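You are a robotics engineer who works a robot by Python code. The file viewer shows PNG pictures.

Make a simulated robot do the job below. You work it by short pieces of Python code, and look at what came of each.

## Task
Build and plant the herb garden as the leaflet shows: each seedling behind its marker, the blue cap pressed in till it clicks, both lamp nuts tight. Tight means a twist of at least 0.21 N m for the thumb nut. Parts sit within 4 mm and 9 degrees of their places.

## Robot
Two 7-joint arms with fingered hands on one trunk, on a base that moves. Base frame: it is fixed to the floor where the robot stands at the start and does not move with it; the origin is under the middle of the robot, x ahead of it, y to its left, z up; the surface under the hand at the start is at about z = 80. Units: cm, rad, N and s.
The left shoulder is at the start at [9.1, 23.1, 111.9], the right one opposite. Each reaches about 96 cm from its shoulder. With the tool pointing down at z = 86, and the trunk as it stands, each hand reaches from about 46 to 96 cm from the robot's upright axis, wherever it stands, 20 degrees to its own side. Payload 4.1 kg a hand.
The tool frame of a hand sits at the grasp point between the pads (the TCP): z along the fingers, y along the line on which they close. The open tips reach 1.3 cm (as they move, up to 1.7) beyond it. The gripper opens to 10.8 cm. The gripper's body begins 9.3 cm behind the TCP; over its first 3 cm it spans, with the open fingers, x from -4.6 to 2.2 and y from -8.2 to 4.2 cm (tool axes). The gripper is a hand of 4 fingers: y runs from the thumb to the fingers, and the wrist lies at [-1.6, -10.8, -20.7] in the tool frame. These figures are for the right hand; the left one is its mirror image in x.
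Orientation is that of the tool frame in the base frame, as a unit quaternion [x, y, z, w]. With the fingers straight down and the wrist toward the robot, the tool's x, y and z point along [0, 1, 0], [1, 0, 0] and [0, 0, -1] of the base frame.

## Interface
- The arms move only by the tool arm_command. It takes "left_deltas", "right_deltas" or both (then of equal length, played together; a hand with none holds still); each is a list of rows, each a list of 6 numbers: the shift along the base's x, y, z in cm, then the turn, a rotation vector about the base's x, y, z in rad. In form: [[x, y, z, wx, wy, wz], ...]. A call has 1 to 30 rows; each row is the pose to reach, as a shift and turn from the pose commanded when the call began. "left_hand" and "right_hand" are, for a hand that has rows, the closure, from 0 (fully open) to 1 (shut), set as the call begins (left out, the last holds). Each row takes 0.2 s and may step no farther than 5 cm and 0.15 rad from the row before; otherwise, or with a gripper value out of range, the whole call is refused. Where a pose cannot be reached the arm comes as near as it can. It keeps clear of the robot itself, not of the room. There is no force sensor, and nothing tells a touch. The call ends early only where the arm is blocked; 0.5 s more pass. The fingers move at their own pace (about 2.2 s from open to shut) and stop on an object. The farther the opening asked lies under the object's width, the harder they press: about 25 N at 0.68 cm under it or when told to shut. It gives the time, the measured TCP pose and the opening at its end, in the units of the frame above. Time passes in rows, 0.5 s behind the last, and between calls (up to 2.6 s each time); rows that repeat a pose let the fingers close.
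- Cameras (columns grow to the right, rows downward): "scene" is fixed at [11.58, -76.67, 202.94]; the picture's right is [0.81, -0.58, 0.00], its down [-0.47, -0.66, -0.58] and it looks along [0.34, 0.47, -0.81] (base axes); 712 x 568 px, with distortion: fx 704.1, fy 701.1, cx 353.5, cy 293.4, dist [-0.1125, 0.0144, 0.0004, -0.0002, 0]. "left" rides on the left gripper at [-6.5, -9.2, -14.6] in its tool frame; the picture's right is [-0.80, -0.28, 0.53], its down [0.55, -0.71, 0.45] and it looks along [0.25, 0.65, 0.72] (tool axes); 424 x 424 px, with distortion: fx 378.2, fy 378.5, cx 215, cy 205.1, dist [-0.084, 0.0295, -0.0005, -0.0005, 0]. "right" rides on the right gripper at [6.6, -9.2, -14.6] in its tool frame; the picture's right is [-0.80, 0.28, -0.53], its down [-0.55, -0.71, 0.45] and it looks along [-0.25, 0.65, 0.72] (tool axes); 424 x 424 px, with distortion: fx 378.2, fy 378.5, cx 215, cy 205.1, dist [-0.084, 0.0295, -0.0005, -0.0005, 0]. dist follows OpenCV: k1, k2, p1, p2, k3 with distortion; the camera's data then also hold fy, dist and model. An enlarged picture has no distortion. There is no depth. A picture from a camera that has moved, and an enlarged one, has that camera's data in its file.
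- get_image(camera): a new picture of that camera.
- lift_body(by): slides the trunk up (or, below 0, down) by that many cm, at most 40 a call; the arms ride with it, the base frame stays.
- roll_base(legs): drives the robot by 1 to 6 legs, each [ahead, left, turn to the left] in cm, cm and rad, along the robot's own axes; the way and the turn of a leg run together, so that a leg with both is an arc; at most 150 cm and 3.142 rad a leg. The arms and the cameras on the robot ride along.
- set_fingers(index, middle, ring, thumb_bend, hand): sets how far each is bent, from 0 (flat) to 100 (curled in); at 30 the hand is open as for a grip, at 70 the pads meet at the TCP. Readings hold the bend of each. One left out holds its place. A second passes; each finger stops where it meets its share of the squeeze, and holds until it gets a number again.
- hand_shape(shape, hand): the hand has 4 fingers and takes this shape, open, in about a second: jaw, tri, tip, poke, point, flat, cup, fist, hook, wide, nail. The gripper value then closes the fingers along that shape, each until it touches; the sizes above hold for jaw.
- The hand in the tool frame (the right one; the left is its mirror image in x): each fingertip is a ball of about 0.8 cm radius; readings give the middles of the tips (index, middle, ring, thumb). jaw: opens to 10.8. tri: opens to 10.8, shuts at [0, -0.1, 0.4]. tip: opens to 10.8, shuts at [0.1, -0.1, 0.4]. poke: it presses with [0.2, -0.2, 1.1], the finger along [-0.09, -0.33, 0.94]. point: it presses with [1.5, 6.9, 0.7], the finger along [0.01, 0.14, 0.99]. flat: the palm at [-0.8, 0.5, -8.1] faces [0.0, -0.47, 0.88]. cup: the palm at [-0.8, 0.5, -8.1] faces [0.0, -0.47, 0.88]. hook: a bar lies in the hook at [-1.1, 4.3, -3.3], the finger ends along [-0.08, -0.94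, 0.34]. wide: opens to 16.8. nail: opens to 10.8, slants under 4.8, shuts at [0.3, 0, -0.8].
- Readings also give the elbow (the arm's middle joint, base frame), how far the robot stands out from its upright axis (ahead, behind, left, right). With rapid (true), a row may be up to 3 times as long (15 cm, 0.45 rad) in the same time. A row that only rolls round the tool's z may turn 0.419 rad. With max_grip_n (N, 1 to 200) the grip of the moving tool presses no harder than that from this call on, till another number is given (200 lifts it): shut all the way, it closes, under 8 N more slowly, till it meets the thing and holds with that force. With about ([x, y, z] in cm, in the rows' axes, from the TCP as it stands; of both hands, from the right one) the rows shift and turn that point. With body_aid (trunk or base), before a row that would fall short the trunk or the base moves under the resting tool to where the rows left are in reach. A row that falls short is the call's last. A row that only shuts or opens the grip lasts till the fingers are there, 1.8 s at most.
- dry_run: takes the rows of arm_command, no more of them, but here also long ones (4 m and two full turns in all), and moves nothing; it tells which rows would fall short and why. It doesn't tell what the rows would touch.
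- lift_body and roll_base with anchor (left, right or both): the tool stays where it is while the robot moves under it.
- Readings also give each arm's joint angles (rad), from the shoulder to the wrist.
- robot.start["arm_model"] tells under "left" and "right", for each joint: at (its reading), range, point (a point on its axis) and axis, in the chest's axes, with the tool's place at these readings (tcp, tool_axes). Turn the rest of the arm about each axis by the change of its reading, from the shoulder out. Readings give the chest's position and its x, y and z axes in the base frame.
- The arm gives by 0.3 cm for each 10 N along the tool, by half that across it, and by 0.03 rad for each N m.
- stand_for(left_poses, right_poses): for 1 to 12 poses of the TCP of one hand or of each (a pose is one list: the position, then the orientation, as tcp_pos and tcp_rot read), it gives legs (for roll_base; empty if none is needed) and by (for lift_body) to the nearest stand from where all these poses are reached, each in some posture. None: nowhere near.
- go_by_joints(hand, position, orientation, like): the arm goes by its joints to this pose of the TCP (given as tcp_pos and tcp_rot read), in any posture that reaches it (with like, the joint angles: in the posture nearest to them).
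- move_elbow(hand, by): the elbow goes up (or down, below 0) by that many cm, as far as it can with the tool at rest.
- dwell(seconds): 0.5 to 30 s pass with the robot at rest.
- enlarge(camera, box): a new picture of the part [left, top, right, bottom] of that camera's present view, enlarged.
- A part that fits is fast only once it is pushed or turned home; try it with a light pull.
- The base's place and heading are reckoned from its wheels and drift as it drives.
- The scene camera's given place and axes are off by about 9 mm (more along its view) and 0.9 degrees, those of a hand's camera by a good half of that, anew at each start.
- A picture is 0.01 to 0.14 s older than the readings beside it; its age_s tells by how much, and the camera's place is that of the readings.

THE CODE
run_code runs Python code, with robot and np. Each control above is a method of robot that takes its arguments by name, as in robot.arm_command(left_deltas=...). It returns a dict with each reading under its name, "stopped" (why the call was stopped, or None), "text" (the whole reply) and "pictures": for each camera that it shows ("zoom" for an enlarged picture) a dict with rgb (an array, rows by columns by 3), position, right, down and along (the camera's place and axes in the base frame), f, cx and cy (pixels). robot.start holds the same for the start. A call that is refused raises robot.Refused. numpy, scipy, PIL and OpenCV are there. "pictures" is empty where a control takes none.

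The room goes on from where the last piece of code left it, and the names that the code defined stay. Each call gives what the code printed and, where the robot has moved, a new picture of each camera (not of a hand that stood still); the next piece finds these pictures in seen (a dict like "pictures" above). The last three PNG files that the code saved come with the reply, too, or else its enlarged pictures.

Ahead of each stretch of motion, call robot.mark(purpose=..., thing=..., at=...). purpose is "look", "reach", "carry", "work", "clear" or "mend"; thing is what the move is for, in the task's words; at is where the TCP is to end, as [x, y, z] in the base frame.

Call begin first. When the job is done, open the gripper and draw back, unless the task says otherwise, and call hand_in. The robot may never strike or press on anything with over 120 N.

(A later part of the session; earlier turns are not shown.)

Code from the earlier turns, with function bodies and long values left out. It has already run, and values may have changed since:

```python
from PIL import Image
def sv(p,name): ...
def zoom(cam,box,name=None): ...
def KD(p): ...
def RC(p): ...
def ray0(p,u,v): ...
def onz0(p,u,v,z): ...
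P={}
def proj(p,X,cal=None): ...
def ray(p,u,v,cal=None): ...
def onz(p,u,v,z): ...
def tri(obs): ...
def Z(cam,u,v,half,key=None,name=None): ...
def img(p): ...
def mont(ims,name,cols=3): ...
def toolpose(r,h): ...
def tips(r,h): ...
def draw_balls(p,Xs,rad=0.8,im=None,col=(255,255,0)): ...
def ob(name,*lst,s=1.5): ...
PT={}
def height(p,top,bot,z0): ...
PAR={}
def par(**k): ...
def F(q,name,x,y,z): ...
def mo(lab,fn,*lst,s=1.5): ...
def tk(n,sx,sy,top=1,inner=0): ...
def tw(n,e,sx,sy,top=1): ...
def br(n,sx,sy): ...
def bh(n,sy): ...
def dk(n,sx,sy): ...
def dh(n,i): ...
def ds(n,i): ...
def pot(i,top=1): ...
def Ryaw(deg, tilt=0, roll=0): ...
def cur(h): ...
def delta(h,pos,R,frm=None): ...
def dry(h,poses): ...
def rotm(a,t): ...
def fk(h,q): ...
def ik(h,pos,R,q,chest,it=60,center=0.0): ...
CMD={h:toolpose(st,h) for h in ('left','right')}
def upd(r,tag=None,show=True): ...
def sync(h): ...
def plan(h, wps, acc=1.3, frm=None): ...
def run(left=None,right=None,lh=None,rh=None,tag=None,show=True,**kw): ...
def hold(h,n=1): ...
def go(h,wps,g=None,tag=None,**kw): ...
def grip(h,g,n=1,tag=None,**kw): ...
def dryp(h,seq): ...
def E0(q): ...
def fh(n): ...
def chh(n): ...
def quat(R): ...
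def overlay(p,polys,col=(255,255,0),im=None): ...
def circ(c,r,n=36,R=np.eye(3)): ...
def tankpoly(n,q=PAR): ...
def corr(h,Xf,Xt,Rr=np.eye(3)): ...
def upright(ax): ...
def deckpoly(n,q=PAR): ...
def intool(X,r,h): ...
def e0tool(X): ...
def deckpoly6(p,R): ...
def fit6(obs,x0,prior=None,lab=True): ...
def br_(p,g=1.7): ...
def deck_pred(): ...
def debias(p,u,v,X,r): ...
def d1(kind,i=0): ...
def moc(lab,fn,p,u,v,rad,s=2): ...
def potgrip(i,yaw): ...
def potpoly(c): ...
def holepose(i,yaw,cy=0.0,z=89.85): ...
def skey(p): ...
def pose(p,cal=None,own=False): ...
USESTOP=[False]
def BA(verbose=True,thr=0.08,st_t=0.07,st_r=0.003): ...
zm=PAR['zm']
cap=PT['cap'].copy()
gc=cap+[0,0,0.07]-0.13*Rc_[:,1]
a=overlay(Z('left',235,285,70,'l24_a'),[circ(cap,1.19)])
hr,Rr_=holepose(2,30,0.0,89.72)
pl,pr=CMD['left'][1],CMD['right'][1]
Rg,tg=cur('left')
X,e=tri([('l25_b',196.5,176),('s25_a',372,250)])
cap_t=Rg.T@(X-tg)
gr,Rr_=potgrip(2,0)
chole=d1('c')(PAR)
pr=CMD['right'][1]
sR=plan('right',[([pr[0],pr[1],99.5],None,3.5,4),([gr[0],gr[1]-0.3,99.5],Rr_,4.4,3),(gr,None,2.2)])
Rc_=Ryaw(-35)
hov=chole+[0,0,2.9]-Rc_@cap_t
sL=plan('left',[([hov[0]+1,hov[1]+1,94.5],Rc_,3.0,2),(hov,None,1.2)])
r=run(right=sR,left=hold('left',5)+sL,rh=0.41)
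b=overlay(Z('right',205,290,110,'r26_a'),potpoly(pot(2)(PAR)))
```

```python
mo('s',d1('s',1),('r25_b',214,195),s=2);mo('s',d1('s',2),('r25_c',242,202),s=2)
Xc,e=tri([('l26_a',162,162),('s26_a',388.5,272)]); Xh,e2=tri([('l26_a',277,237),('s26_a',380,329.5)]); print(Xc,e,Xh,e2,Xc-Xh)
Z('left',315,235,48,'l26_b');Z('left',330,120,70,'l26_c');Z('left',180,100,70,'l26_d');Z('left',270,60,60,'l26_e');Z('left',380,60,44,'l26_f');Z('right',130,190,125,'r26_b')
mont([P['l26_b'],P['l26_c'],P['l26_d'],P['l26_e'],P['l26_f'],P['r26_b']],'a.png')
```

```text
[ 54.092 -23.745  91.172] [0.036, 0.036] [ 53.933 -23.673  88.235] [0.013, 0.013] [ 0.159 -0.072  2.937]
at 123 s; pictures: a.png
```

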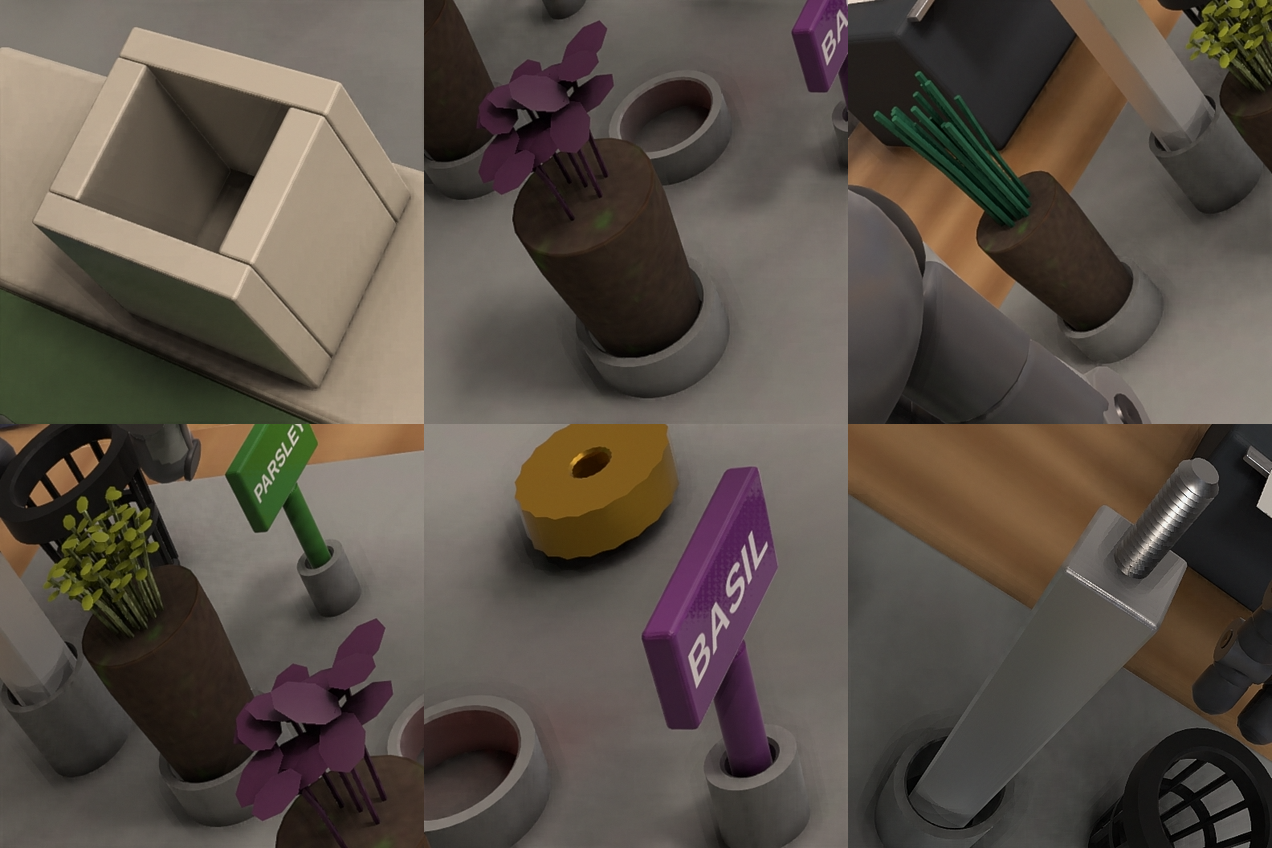

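```python
for (sx,sy),uv in {(1,-1):(135,27),(-1,-1):(340,82),(-1,1):(237,300),(1,1):(34,222)}.items(): mo('tw1',tw('t1',-1,sx,sy),('l26_b',*uv),s=3)
ob('nutR',('l26_f',166,38),s=2)
p0=CMD['left'][1]
r=run(left=plan('left',[(p0+[-0.16,0.07,-1.05],None,0.6)]),right=hold('right'),rh=1,max_grip_n=8); print(r['left_fingertips'],r['right_fingertips'])
Z('left',245,290,55,'l27_a'); Z('scene',378,340,40,'s27_a')
mont([P['s27_a'],P['l27_a']],'a.png')
Rg,tg=cur('left'); print(tg+Rg@cap_t)
```

```text
t 123.4 stopped None
  left [ 53.84 -23.53  90.37] yaw -34.7 err [ 0.022  0.003 -0.037] [0.002 0.001 0.005] open 1.95 [63.0, 64.0, 100.0, 62.0]
  right [ 75.18 -48.13  86.46] yaw 0.0 err [ 0.034  0.116 -0.096] [-0.001 -0.007  0.   ] open 4.6 [54.0, 54.0, 95.0, 52.0]
[[-1.05, 1.68, 0.4], [0.83, 1.48, 0.43], [2.7, -0.5, -7.01], [0.07, -1.96, 0.27]] [[1.0, 2.93, 0.37], [-0.91, 2.95, 0.41], [-2.66, -0.8, -6.04], [-0.29, -3.24, 0.31]]
[ 53.746 -23.667  90.224]
at 123 s; pictures: scene, right, left, a.png
```

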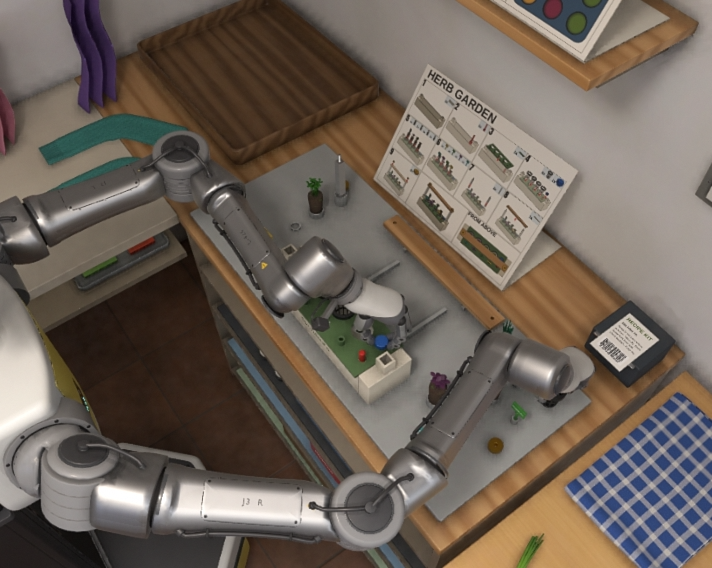

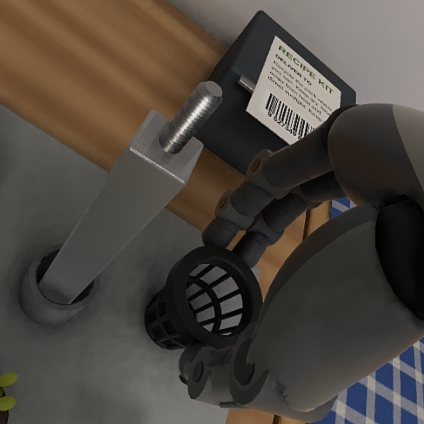

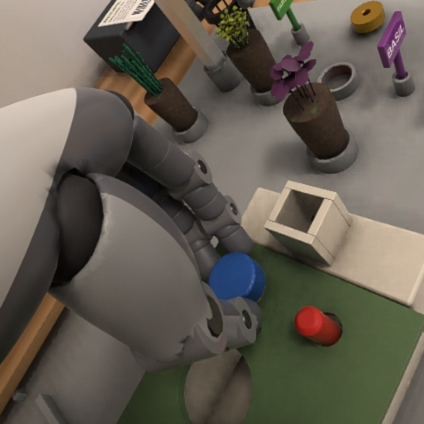

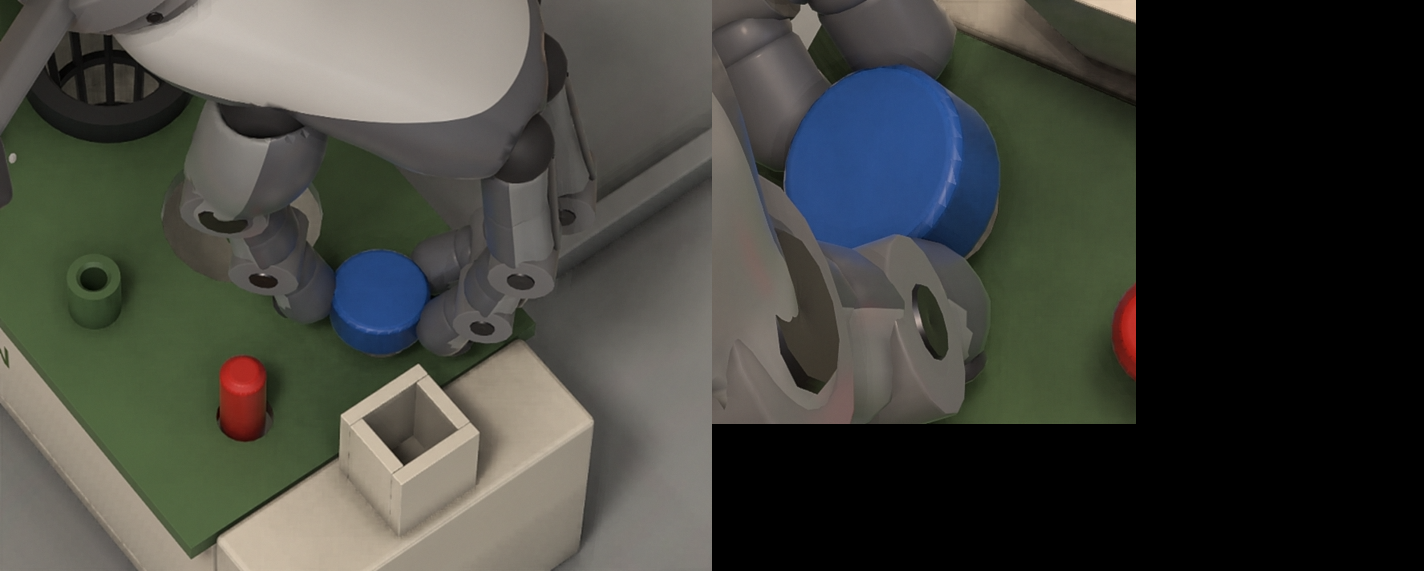

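```python
p0=CMD['left'][1]
r=go('left',[(p0+[0,-0.04,-0.85],None,0.35)]); print(r['left_fingertips'])
Z('left',245,290,55,'l28_a'); Z('scene',378,340,40,'s28_a')
mont([P['s28_a'],P['l28_a']],'a.png')
```

```text
t 124.5 stopped None
  left [ 53.8  -23.54  89.72] yaw -34.7 err [-0.018  0.033  0.163] [0.    0.    0.005] open 1.98 [63.0, 64.0, 100.0, 62.0]
  right [ 75.16 -48.14  86.47] yaw 0.0 err [ 0.014  0.106 -0.086] [-0.001 -0.007  0.   ] open 4.29 [56.0, 55.0, 100.0, 53.0]
[[-1.05, 1.68, 0.4], [0.88, 1.59, 0.35], [2.7, -0.5, -7.01], [0.07, -1.96, 0.27]]
at 125 s; pictures: scene, right, left, a.png
```

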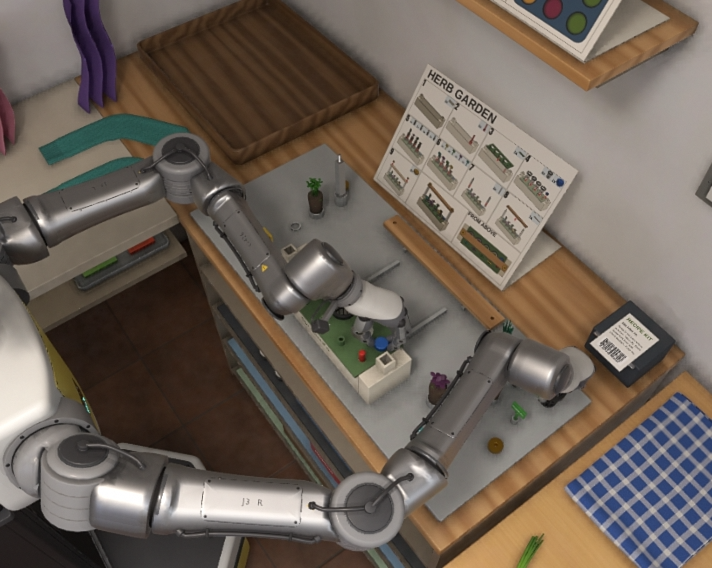

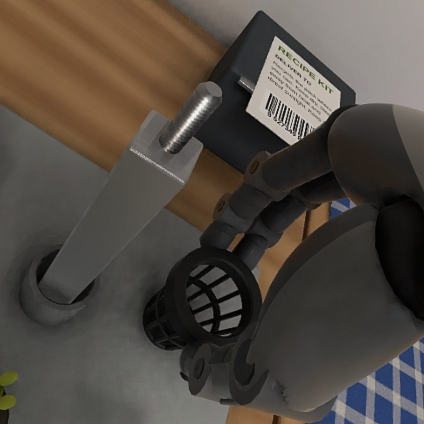

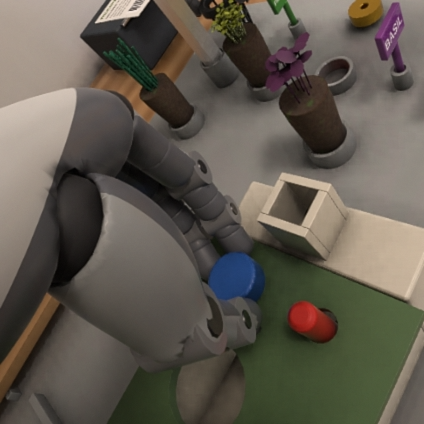

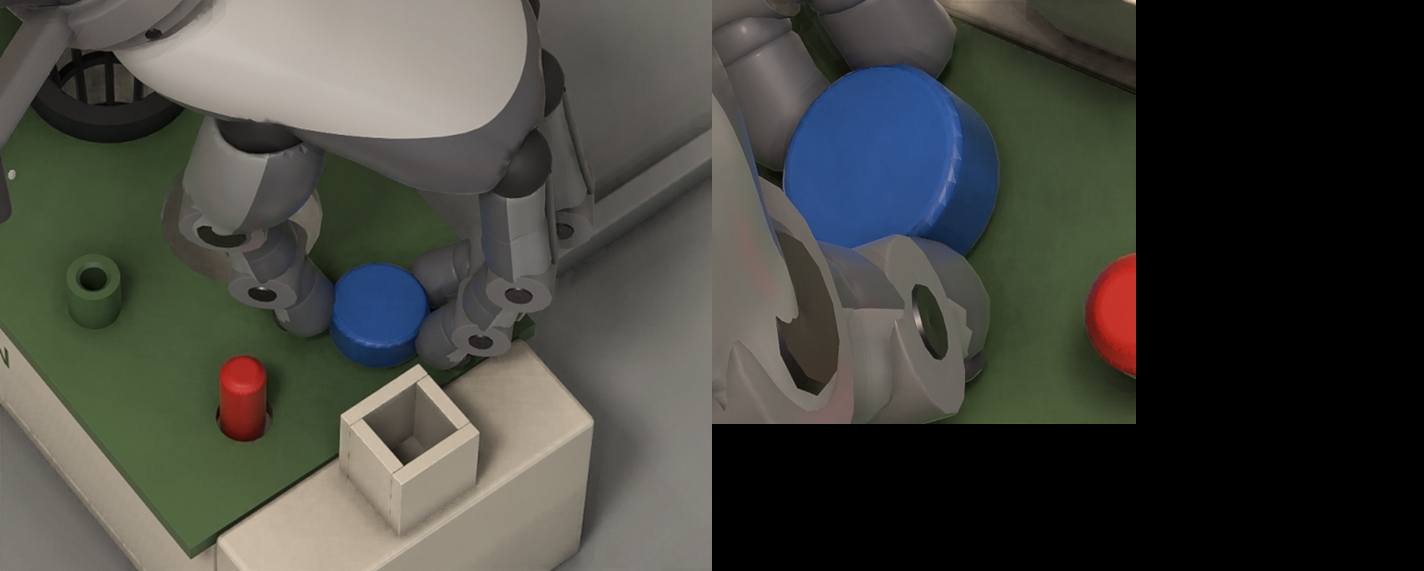

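```python
print(tri([('l28_a',161,160),('s28_a',380,306.5)]),Xh)
robot.mark(purpose='work',thing='blue cap',at=[53.8,-23.55,89.3])
p0=CMD['left'][1]
r=go('left',[(p0+[0,0,-0.55],None,0.2)],g=1.0,max_grip_n=22); print(r['left_fingertips'])
Z('left',245,290,55,'l29_a'); Z('scene',378,340,40,'s29_a')
mont([P['s29_a'],P['l29_a']],'a.png')
```

```text
(array([ 53.912, -23.675,  89.498]), [0.022, 0.022]) [ 53.933 -23.673  88.235]
t 125.6 stopped None
  left [ 53.79 -23.56  89.67] yaw -34.7 err [-0.028  0.013  0.663] [0.    0.    0.005] open 1.79 [64.0, 65.0, 100.0, 62.0]
  right [ 75.13 -48.12  86.49] yaw 0.0 err [-0.016  0.126 -0.066] [-0.001 -0.007  0.   ] open 4.29 [56.0, 55.0, 100.0, 53.0]
[[-0.95, 1.63, 0.37], [0.94, 1.32, 0.37], [2.68, -0.4, -7.12], [-0.03, -1.72, 0.12]]
at 126 s; pictures: scene, a.png
```

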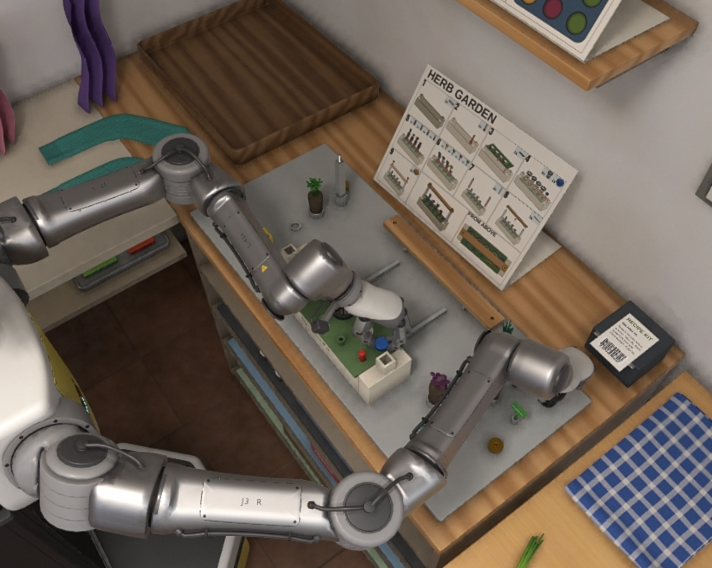

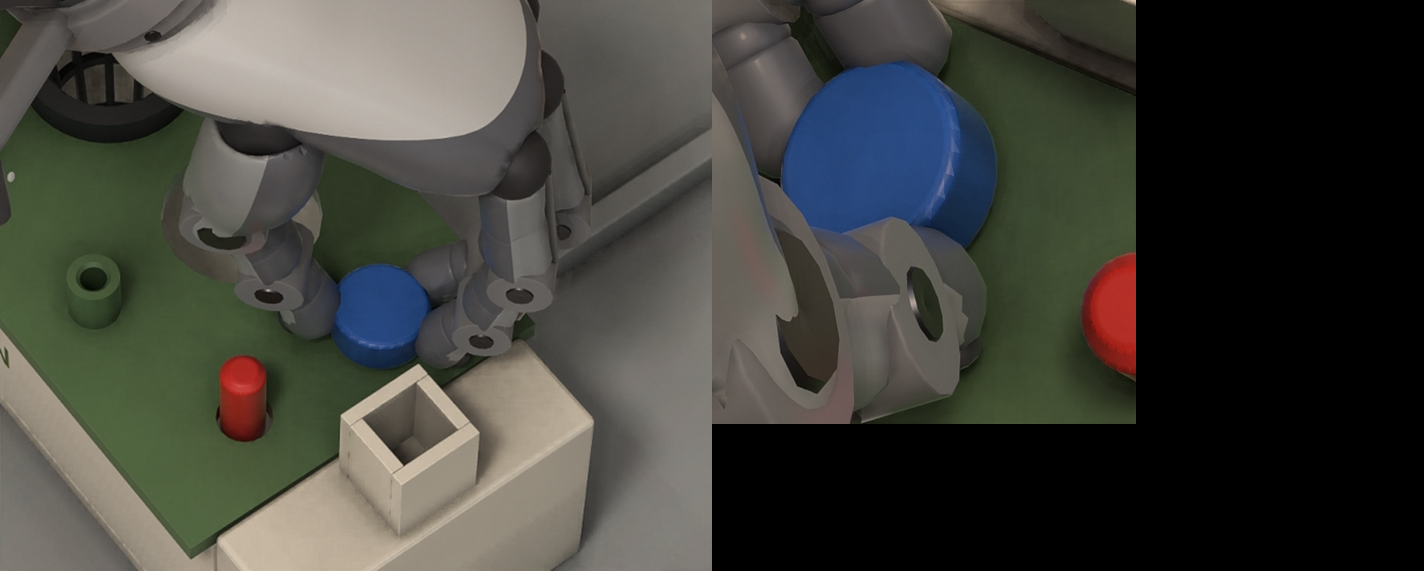

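```python
p0=CMD['left'][1]; R_=CMD['left'][0]
r=run(left=[(p0+[0,0,0.4],R_),(p0+[0,0,0.75],R_)],show=False)
r=grip('left',0.45,max_grip_n=200); th=np.array(r['left_fingertips'][3]); print(th)
capc=np.array([53.88,-23.68,0]); hovp=capc-R_@th; hovp[2]=91.5
p0=CMD['left'][1]
r=go('left',[([p0[0],p0[1],92.0],None,1.0,0.5),([hovp[0],hovp[1],92.0],None,1.5,0.4),(hovp,None,0.6)]); print(tips(r,'left'))
Z('left',270,330,80,'l30_a'); Z('scene',378,340,40,'s30_a')
mont([P['s30_a'],P['l30_a']],'a.png')
```

```text
t 128.6 stopped None
  left [ 53.79 -23.59  89.74] yaw -34.7 err [-0.028 -0.017 -0.017] [0.002 0.001 0.005] open 5.91 [48.0, 48.0, 95.0, 48.0]
  right [ 75.18 -48.14  86.46] yaw 0.0 err [ 0.034  0.106 -0.096] [-0.001 -0.007  0.   ] open 4.32 [56.0, 55.0, 100.0, 53.0]
[ 0.38 -3.8   0.18]
t 130.5 stopped None
  left [ 56.86 -26.13  91.38] yaw -34.7 err [ 0.085  0.041 -0.12 ] [0.001 0.003 0.005] open 5.91 [48.0, 48.0, 95.0, 48.0]
  right [ 75.19 -48.13  86.46] yaw 0.0 err [ 0.044  0.116 -0.096] [-0.001 -0.007  0.   ] open 4.23 [56.0, 55.0, 100.0, 54.0]
[[ 59.48  -29.053  90.93 ]
 [ 60.374 -27.519  91.009]
 [ 57.737 -23.471  97.4  ]
 [ 53.952 -23.653  91.21 ]]
at 131 s; pictures: scene, left, a.png
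```

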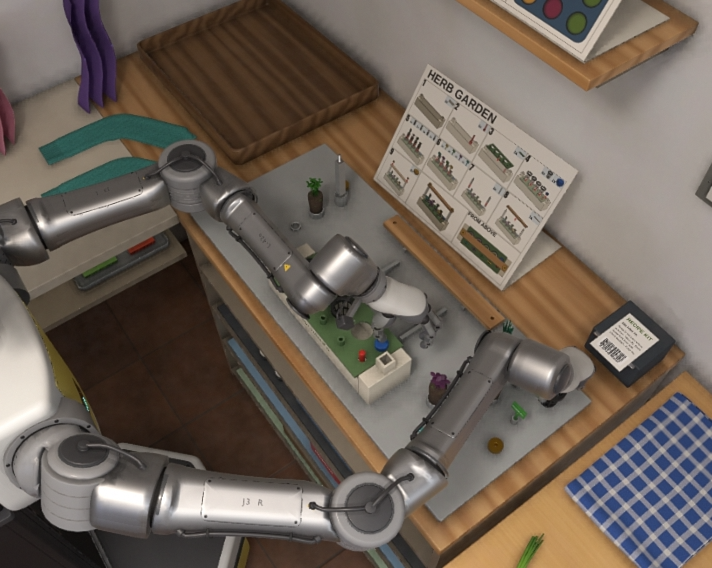

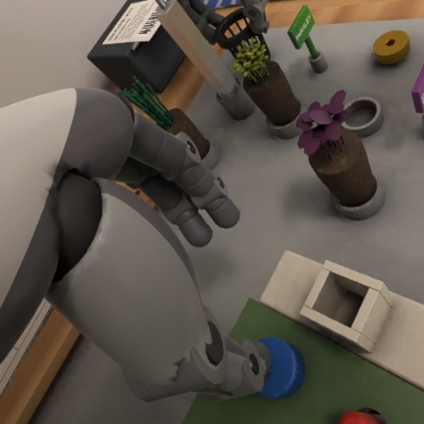

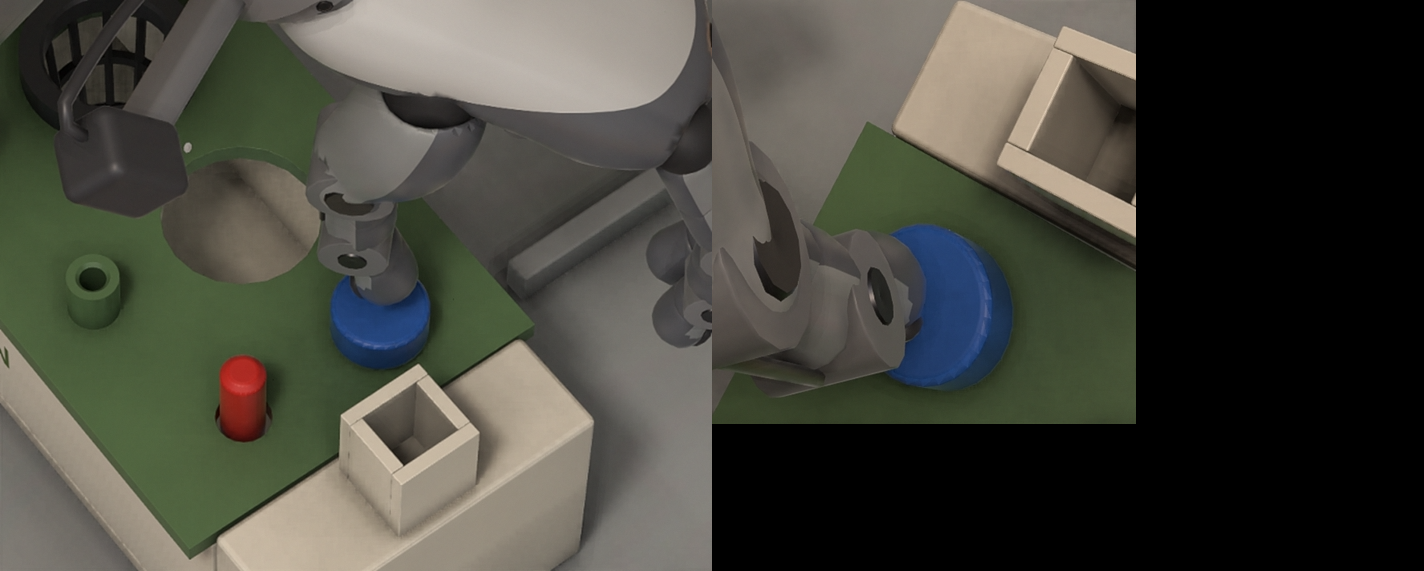

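```python
p0=CMD['left'][1]
r=go('left',[([p0[0]-0.05,p0[1],89.75],None,0.35)]); print(tips(r,'left'),r['left_fingertips'])
Z('left',270,330,80,'l31_a'); Z('scene',378,340,40,'s31_a')
mont([P['s31_a'],P['l31_a']],'a.png')
```

```text
t 132.2 stopped None
  left [ 56.75 -26.29  90.68] yaw -35.1 err [ 0.025 -0.119  0.93 ] [ 0.011  0.014 -0.001] open 5.98 [48.0, 48.0, 95.0, 48.0]
  right [ 75.14 -48.18  86.4 ] yaw 0.0 err [-0.006  0.066 -0.156] [-0.001 -0.007  0.   ] open 4.25 [56.0, 55.0, 100.0, 54.0]
[[ 59.346 -29.225  90.171]
 [ 60.25  -27.697  90.254]
 [ 57.714 -23.695  96.714]
 [ 53.98  -23.771  90.467]] [[-0.91, 3.82, 0.44], [0.86, 3.68, 0.36], [2.68, -0.81, -6.02], [0.47, -3.71, 0.28]]
at 132 s; pictures: scene, left, a.png
```

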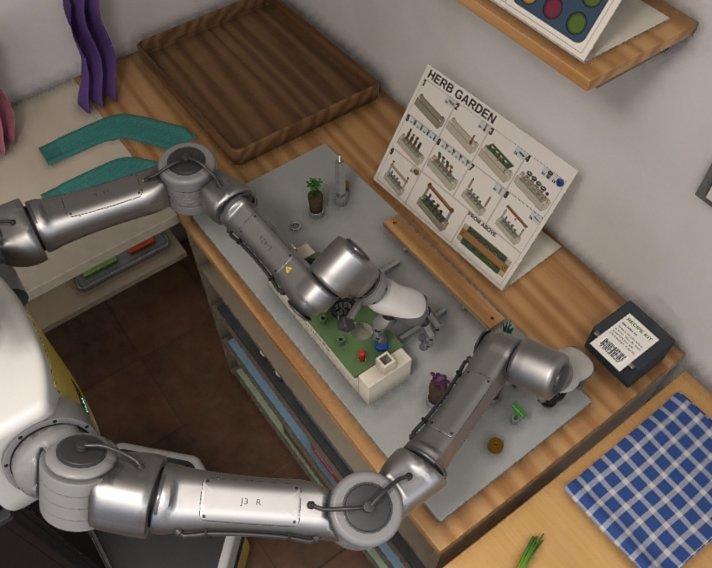

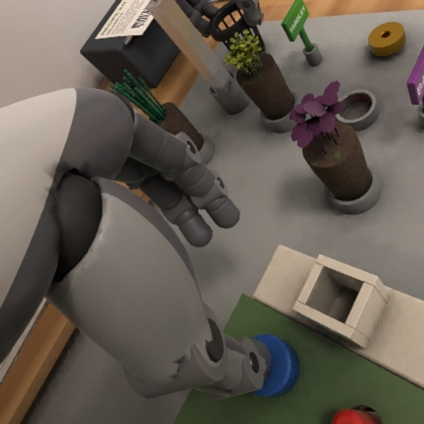

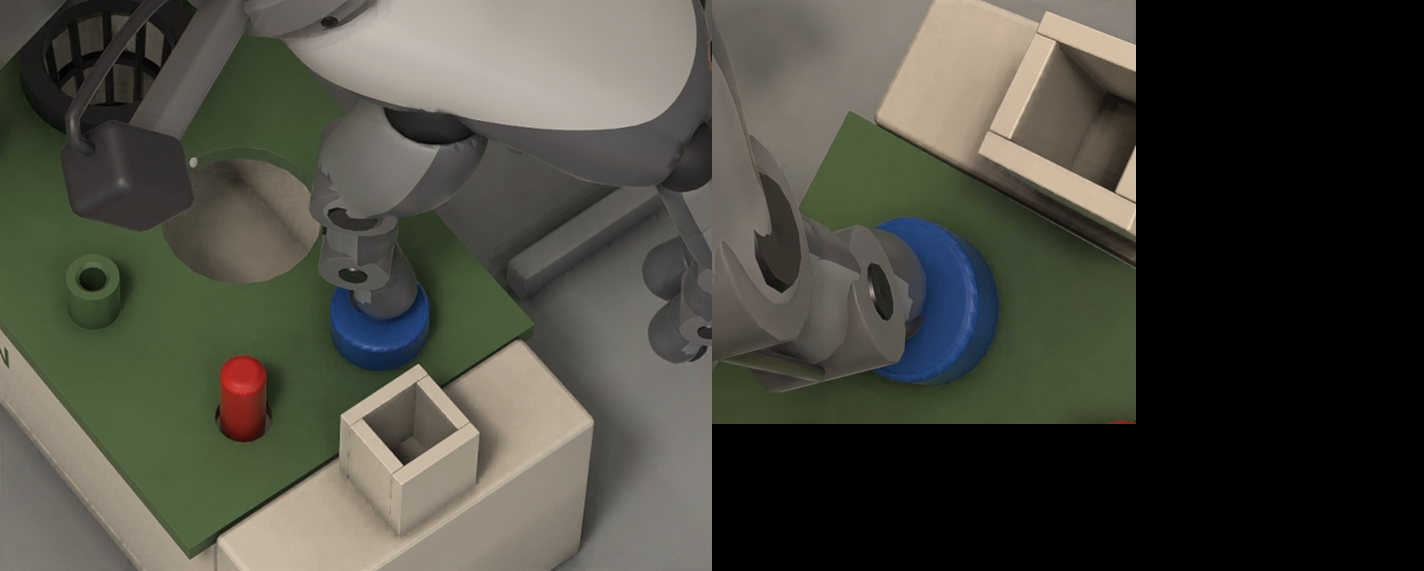

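```python
p0=CMD['left'][1]
r=go('left',[(p0+[0,0,-0.55],None,0.3)]); print(tips(r,'left')[3],r['left_fingertips'])
Z('scene',378,340,40,'s32_a')
def bluemask(p):
    a=np.asarray(p['rgb']).astype(float); return np.clip((a[...,2]-np.maximum(a[...,0],a[...,1])+8)/25,0,1)
for k in ('s28_a','s29_a','s30_a','s31_a','s32_a'):
    m=bluemask(P[k]); print(k,'bottom',340+m[340:385,372:388].sum(0).mean().round(2),'left',round(360-m[322:330,310:360].sum(1).mean(),2))
ims=[img(P[k]).crop((300,250,460,400)).resize((480,450),Image.LANCZOS) for k in ('s30_a','s31_a','s32_a')]; mont(ims,'a.png')
print(proj(P['s32_a'],circ(d1('c')(PAR),1.19)).max(0),proj(P['s32_a'],circ(d1('c')(PAR),1.19)).min(0))
```

```text
t 133.1 stopped None
  left [ 56.75 -26.3   90.64] yaw -35.1 err [ 0.025 -0.129  1.44 ] [ 0.014  0.021 -0.001] open 5.99 [48.0, 48.0, 95.0, 48.0]
  right [ 75.06 -48.17  86.58] yaw -0.2 err [-0.086  0.076  0.024] [ 0.    -0.008 -0.003] open 4.25 [56.0, 55.0, 100.0, 54.0]
[ 53.845 -23.759  90.396] [[-0.91, 3.82, 0.44], [0.86, 3.68, 0.36], [2.68, -0.81, -6.02], [0.41, -3.83, 0.34]]
s28_a bottom 367.43 left 321.89
s29_a bottom 368.63 left 324.1
s30_a bottom 368.86 left 331.28
s31_a bottom 370.56 left 330.66
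s32_a bottom 370.66 left 330.69
[425.272 368.586] [334.553 290.403]
at 133 s; pictures: scene, a.png
```

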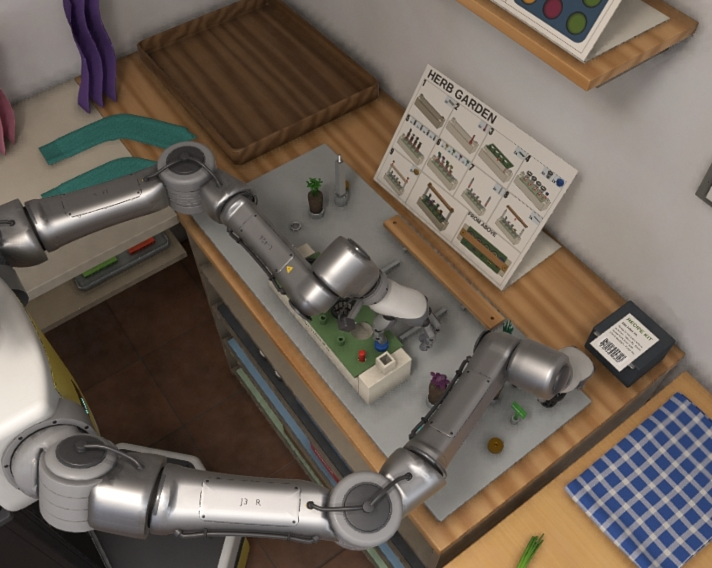

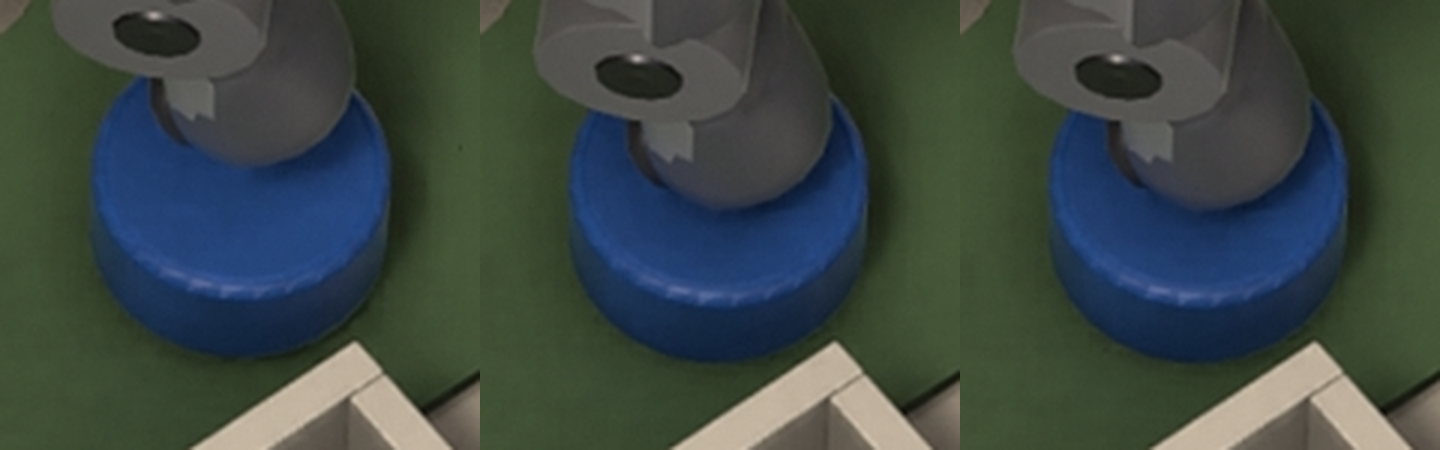

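```python
p0=CMD['left'][1]; R_=CMD['left'][0]
gq=np.array([53.8,-23.56,89.85])
r=go('left',[([p0[0],p0[1],91.9],None,1.0,0.4),([gq[0],gq[1],91.9],None,1.5,0.5),(gq,None,0.8)],show=False)
Z('scene',378,340,40,'s33_a')
r=grip('left',1.0,max_grip_n=8)
Z('scene',378,340,40,'s34_a')
r=go('left',[(gq+[0,0,0.35],None,0.2)])
Z('scene',378,340,40,'s35_a')
for k in ('s33_a','s34_a','s35_a'):
    m=bluemask(P[k]); print(k,'bottom',340+m[340:385,372:388].sum(0).mean().round(2))
mont([P['s34_a'],P['s35_a']],'a.png')
```

```text
t 137.9 stopped None
  left [ 53.78 -23.68  89.84] yaw -34.7 err [-0.02 -0.12 -0.01] [0.002 0.001 0.005] open 1.96 [63.0, 64.0, 97.0, 62.0]
  right [ 75.24 -48.11  86.49] yaw -0.1 err [ 0.094  0.136 -0.066] [-0.001 -0.004 -0.001] open 4.22 [56.0, 55.0, 100.0, 54.0]
t 138.8 stopped None
  left [ 53.95 -23.73  90.25] yaw -34.7 err [ 0.15 -0.17  0.05] [0.002 0.001 0.005] open 1.93 [64.0, 64.0, 100.0, 61.0]
  right [ 75.25 -48.15  86.55] yaw -0.1 err [ 0.104  0.096 -0.006] [ 0.    -0.003 -0.001] open 4.22 [56.0, 55.0, 100.0, 54.0]
s33_a bottom 370.42
s34_a bottom 368.29
s35_a bottom 360.51
at 139 s; pictures: scene, left, a.png
```

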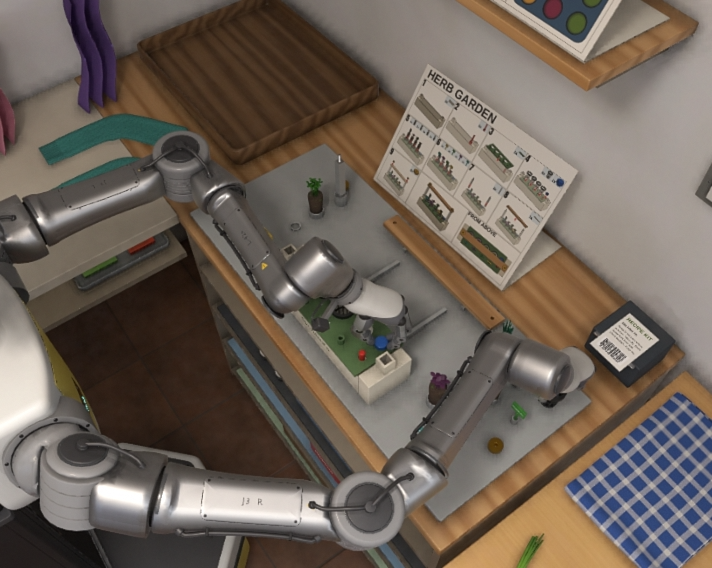

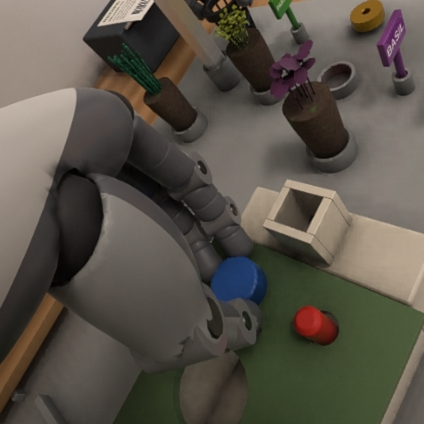

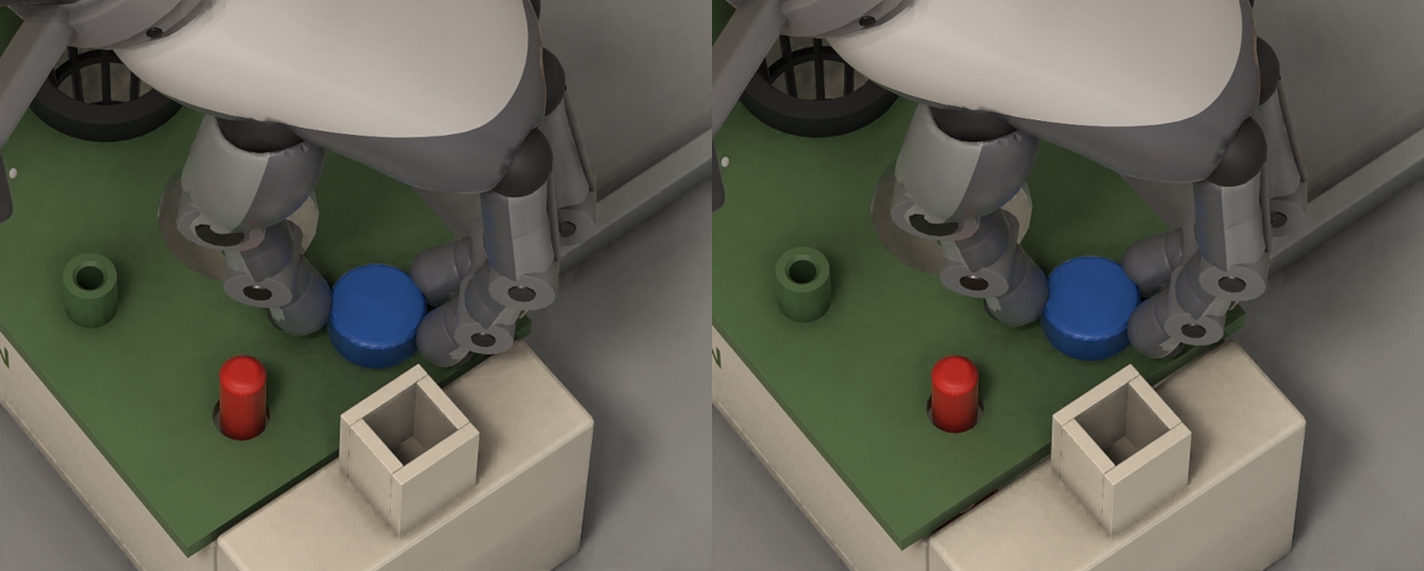

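```python
r=go('left',[(gq+[0.03,0.03,-0.08],None,0.2)],show=False)
robot.mark(purpose='clear',thing='blue cap',at=[55,-20,97])
r=grip('left',0.6,max_grip_n=200)
USESTOP[0]=True
SD={}
SD['chives']=tri([('r4_f',236,133),('l26_d',171,212),('s_seed',467,155),('r1_d',307,234)])
SD['basil']=tri([('l26_c',159,197),('r1_f',209,298),('s_float',117,85)])
SD['cress']=tri([('l26_e',138,193),('s_seed',413,402),('s_float',451,52)])
SD['parsley']=tri([('s_left',358,143),('l21_c',262,218),('s25_a',144,180)])
for k,v in SD.items(): print(k,v)
def plugpoly(c,rt=1.6,rb=1.3,h=5.8): return [circ(c,rt),circ(np.asarray(c)-[0,0,h],rb),circ([c[0],c[1],zm+1.5],1.75)]
ims=[]
for k,ps in dict(chives=['r4_f','l26_d'],basil=['l26_c','r1_f'],cress=['l26_e'],parsley=['l21_c']).items():
    for p in ps: ims.append(overlay(P[p],plugpoly(SD[k][0])))
mont(ims,'a.png')
im=overlay(P['s_seed'],plugpoly(SD['chives'][0])+plugpoly(SD['cress'][0])); im2=overlay(P['s25_a'],plugpoly(SD['parsley'][0])); mont([im,im2],'b.png')
USESTOP[0]=False
```

```text
t 141.7 stopped None
  left [ 53.89 -23.64  89.85] yaw -34.8 err [ 0.06 -0.11  0.08] [0.001 0.003 0.003] open 4.39 [54.0, 54.0, 95.0, 54.0]
  right [ 75.23 -48.12  86.49] yaw -0.1 err [ 0.084  0.126 -0.066] [-0.001 -0.004 -0.001] open 4.22 [56.0, 55.0, 100.0, 54.0]
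chives (array([ 74.153, -35.501,  87.264]), [0.009, 0.058, 0.102, 0.089])
basil (array([ 57.701, -35.954,  87.332]), [0.052, 0.134, 0.1])
cress (array([ 66.846, -41.153,  87.245]), [0.092, 0.176, 0.091])
parsley (array([65.159, 16.347, 87.19 ]), [0.133, 0.098, 0.036])
at 142 s; pictures: scene, left, a.png, b.png
```

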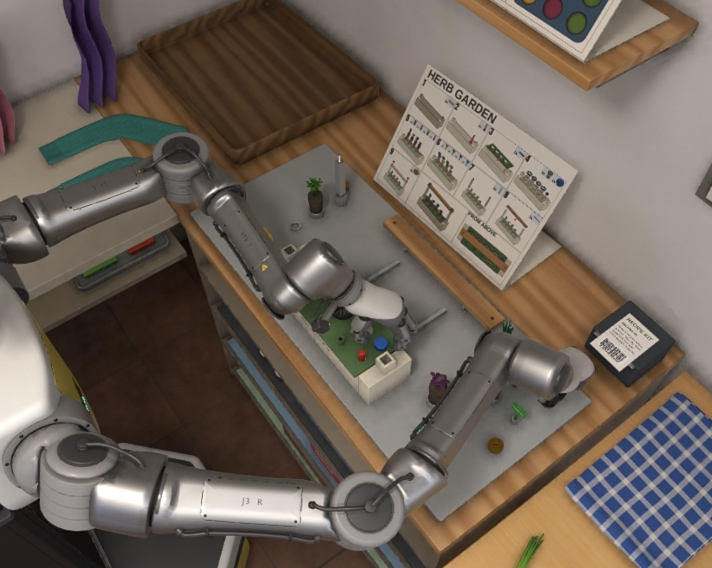

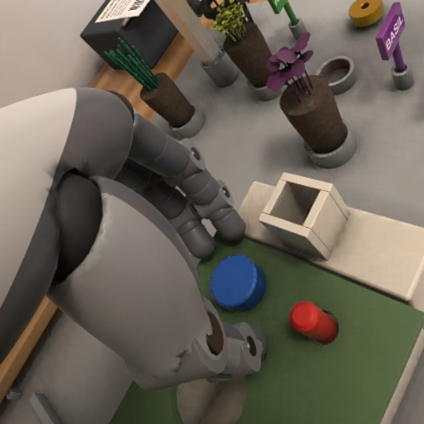

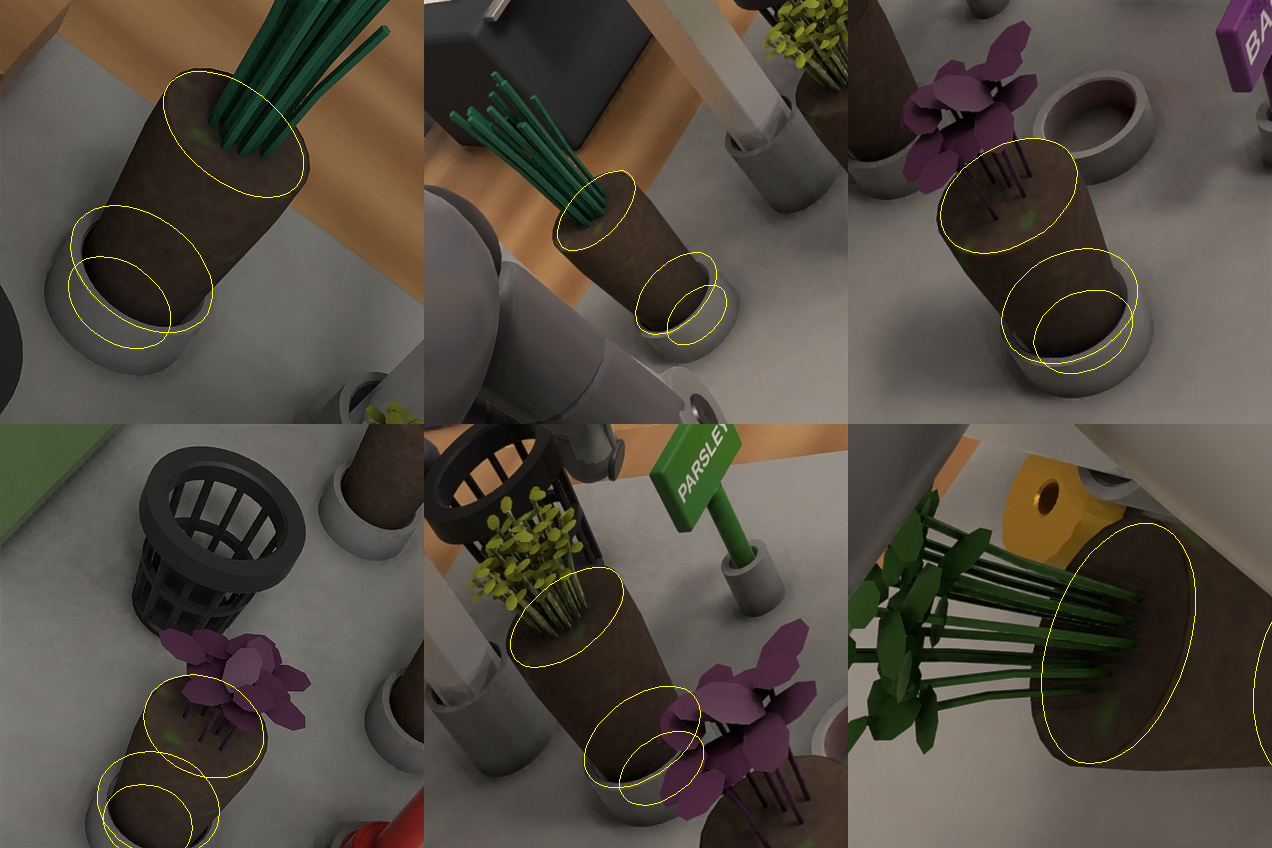

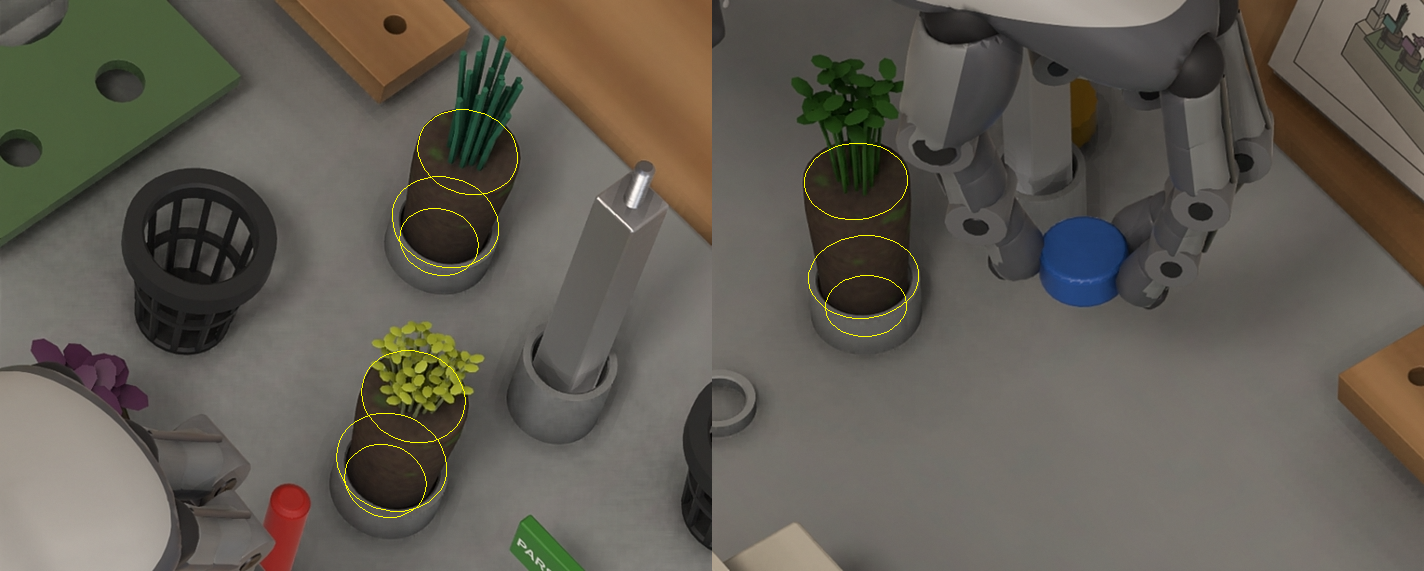

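```python
ZP=87.25
def seedgrip(k,yaw):
    R=Ryaw(yaw); c=SD[k][0].copy(); c[2]=ZP-0.05; return c-0.03*R[:,1],R
gl,Rl=seedgrip('parsley',-20)
hr,Rr_=holepose(3,30,0.0,89.78); hr[1]+=0.05
robot.mark(purpose='carry',thing='net pot',at=[float(x) for x in hr])
pl,pr=CMD['left'][1],CMD['right'][1]
sL=plan('left',[([pl[0],pl[1],98],None,3.2,4),([gl[0]-1,gl[1]-1,98],Rl,4.4,2),(gl+[0,0,6.5],None,2.0)])
sR=plan('right',[([pr[0],pr[1],99],None,3.0,3),([64,-46,99],Ryaw(10),3.5,6),([hr[0],hr[1],98],Rr_,3.5,2),([hr[0],hr[1],93],None,1.5,0.5),(hr,None,1.0)])
print(len(sL),len(sR))
r=run(left=sL,right=sR); print(r['right_fingertips'])
overlay(Z('left',270,320,100,'l32_a'),plugpoly(SD['parsley'][0],1.68)).save('a.png')
```

```text
15 23
t 147.6 stopped None
  left [65.12 16.38 93.75] yaw -19.7 err [-0.011  0.023  0.05 ] [ 0.001 -0.002  0.005] open 4.43 [54.0, 54.0, 95.0, 53.0]
  right [ 52.99 -18.73  89.67] yaw 29.9 err [ 0.012 -0.018 -0.11 ] [ 0.006 -0.006 -0.002] open 4.16 [56.0, 55.0, 100.0, 54.0]
[[0.91, 2.65, 0.38], [-0.93, 2.72, 0.4], [-2.67, -0.37, -7.07], [-0.27, -3.11, 0.32]]
at 148 s; pictures: scene, right, left, a.png
```

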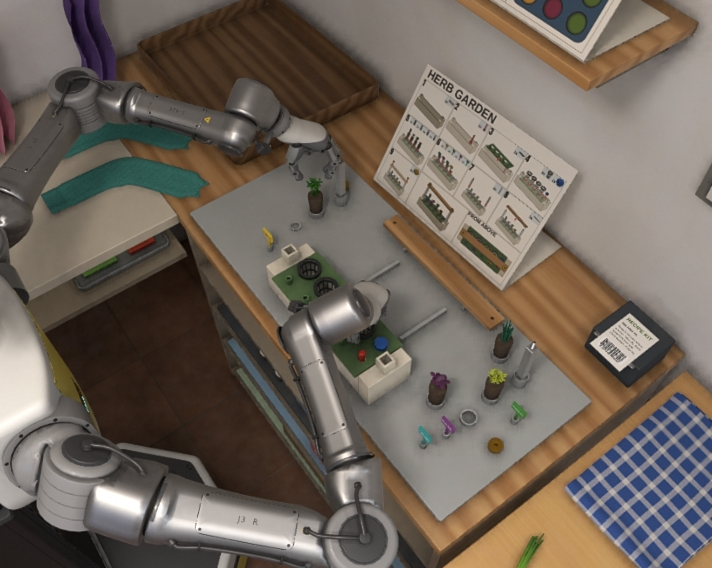

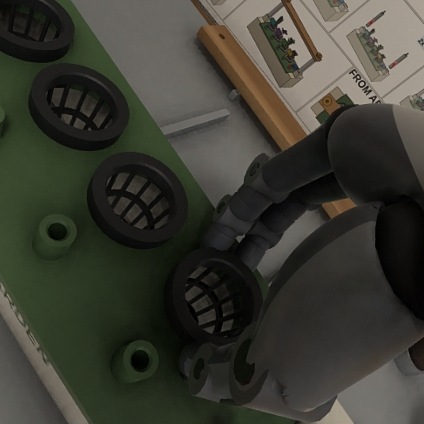

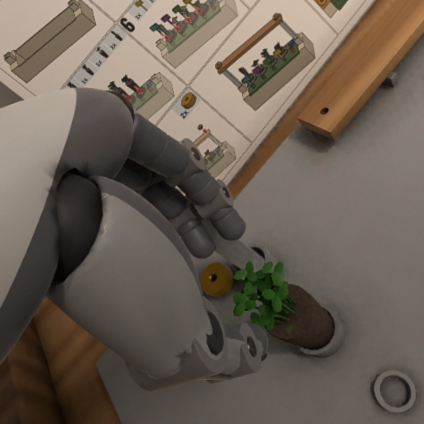

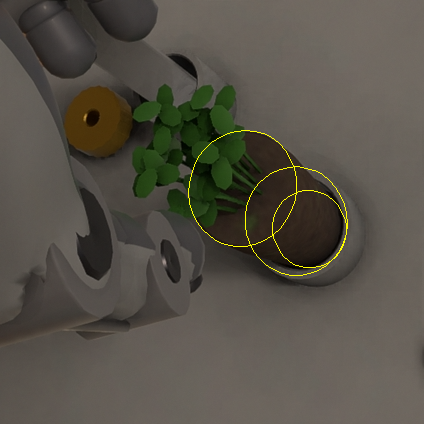

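```python
ob('nutL',('l32_a',92,118),s=2)
r=grip('right',0.5,max_grip_n=200,show=False)
gl=gl-0.15*Rl[:,1]
gr,Rr_=seedgrip('chives',0)
robot.mark(purpose='reach',thing='seedlings',at=[float(x) for x in gr])
pr=CMD['right'][1]
sR=plan('right',[([pr[0],pr[1],98.5],None,3.2,3.5),([gr[0]-0.3,gr[1]+0.3,98.5],Rr_,4.2,2.5),(gr,None,1.9)])
sL=plan('left',[(gl,None,1.3)])
print(len(sL),len(sR))
r=run(left=hold('left',3)+sL,right=sR,lh=0.5,rh=0.5)
a=overlay(Z('left',235,285,100,'l33_a'),[circ([*SD['parsley'][0][:2],ZP],1.68)]); b=overlay(Z('right',205,285,100,'r33_a'),[circ([*SD['chives'][0][:2],ZP],1.68)])
mont([draw_balls(P['l33_a'],tips(r,'left')[[0,1,3]],0.72,im=a,col=(255,0,255)),draw_balls(P['r33_a'],tips(r,'right')[[0,1,3]],0.72,im=b,col=(255,0,255))],'a.png')
Z('scene',335,310,62,'s36_a','b.png')
```

```text
6 16
t 152.8 stopped None
  left [64.95 16.32 87.22] yaw -19.8 err [-0.04  -0.088  0.02 ] [ 0.001 -0.002  0.004] open 5.3 [50.0, 50.0, 95.0, 51.0]
  right [ 74.06 -35.61  87.01] yaw 0.1 err [-0.063 -0.109 -0.19 ] [0.    0.    0.001] open 5.39 [50.0, 50.0, 95.0, 50.0]
at 153 s; pictures: scene, right, left, a.png, b.png
```

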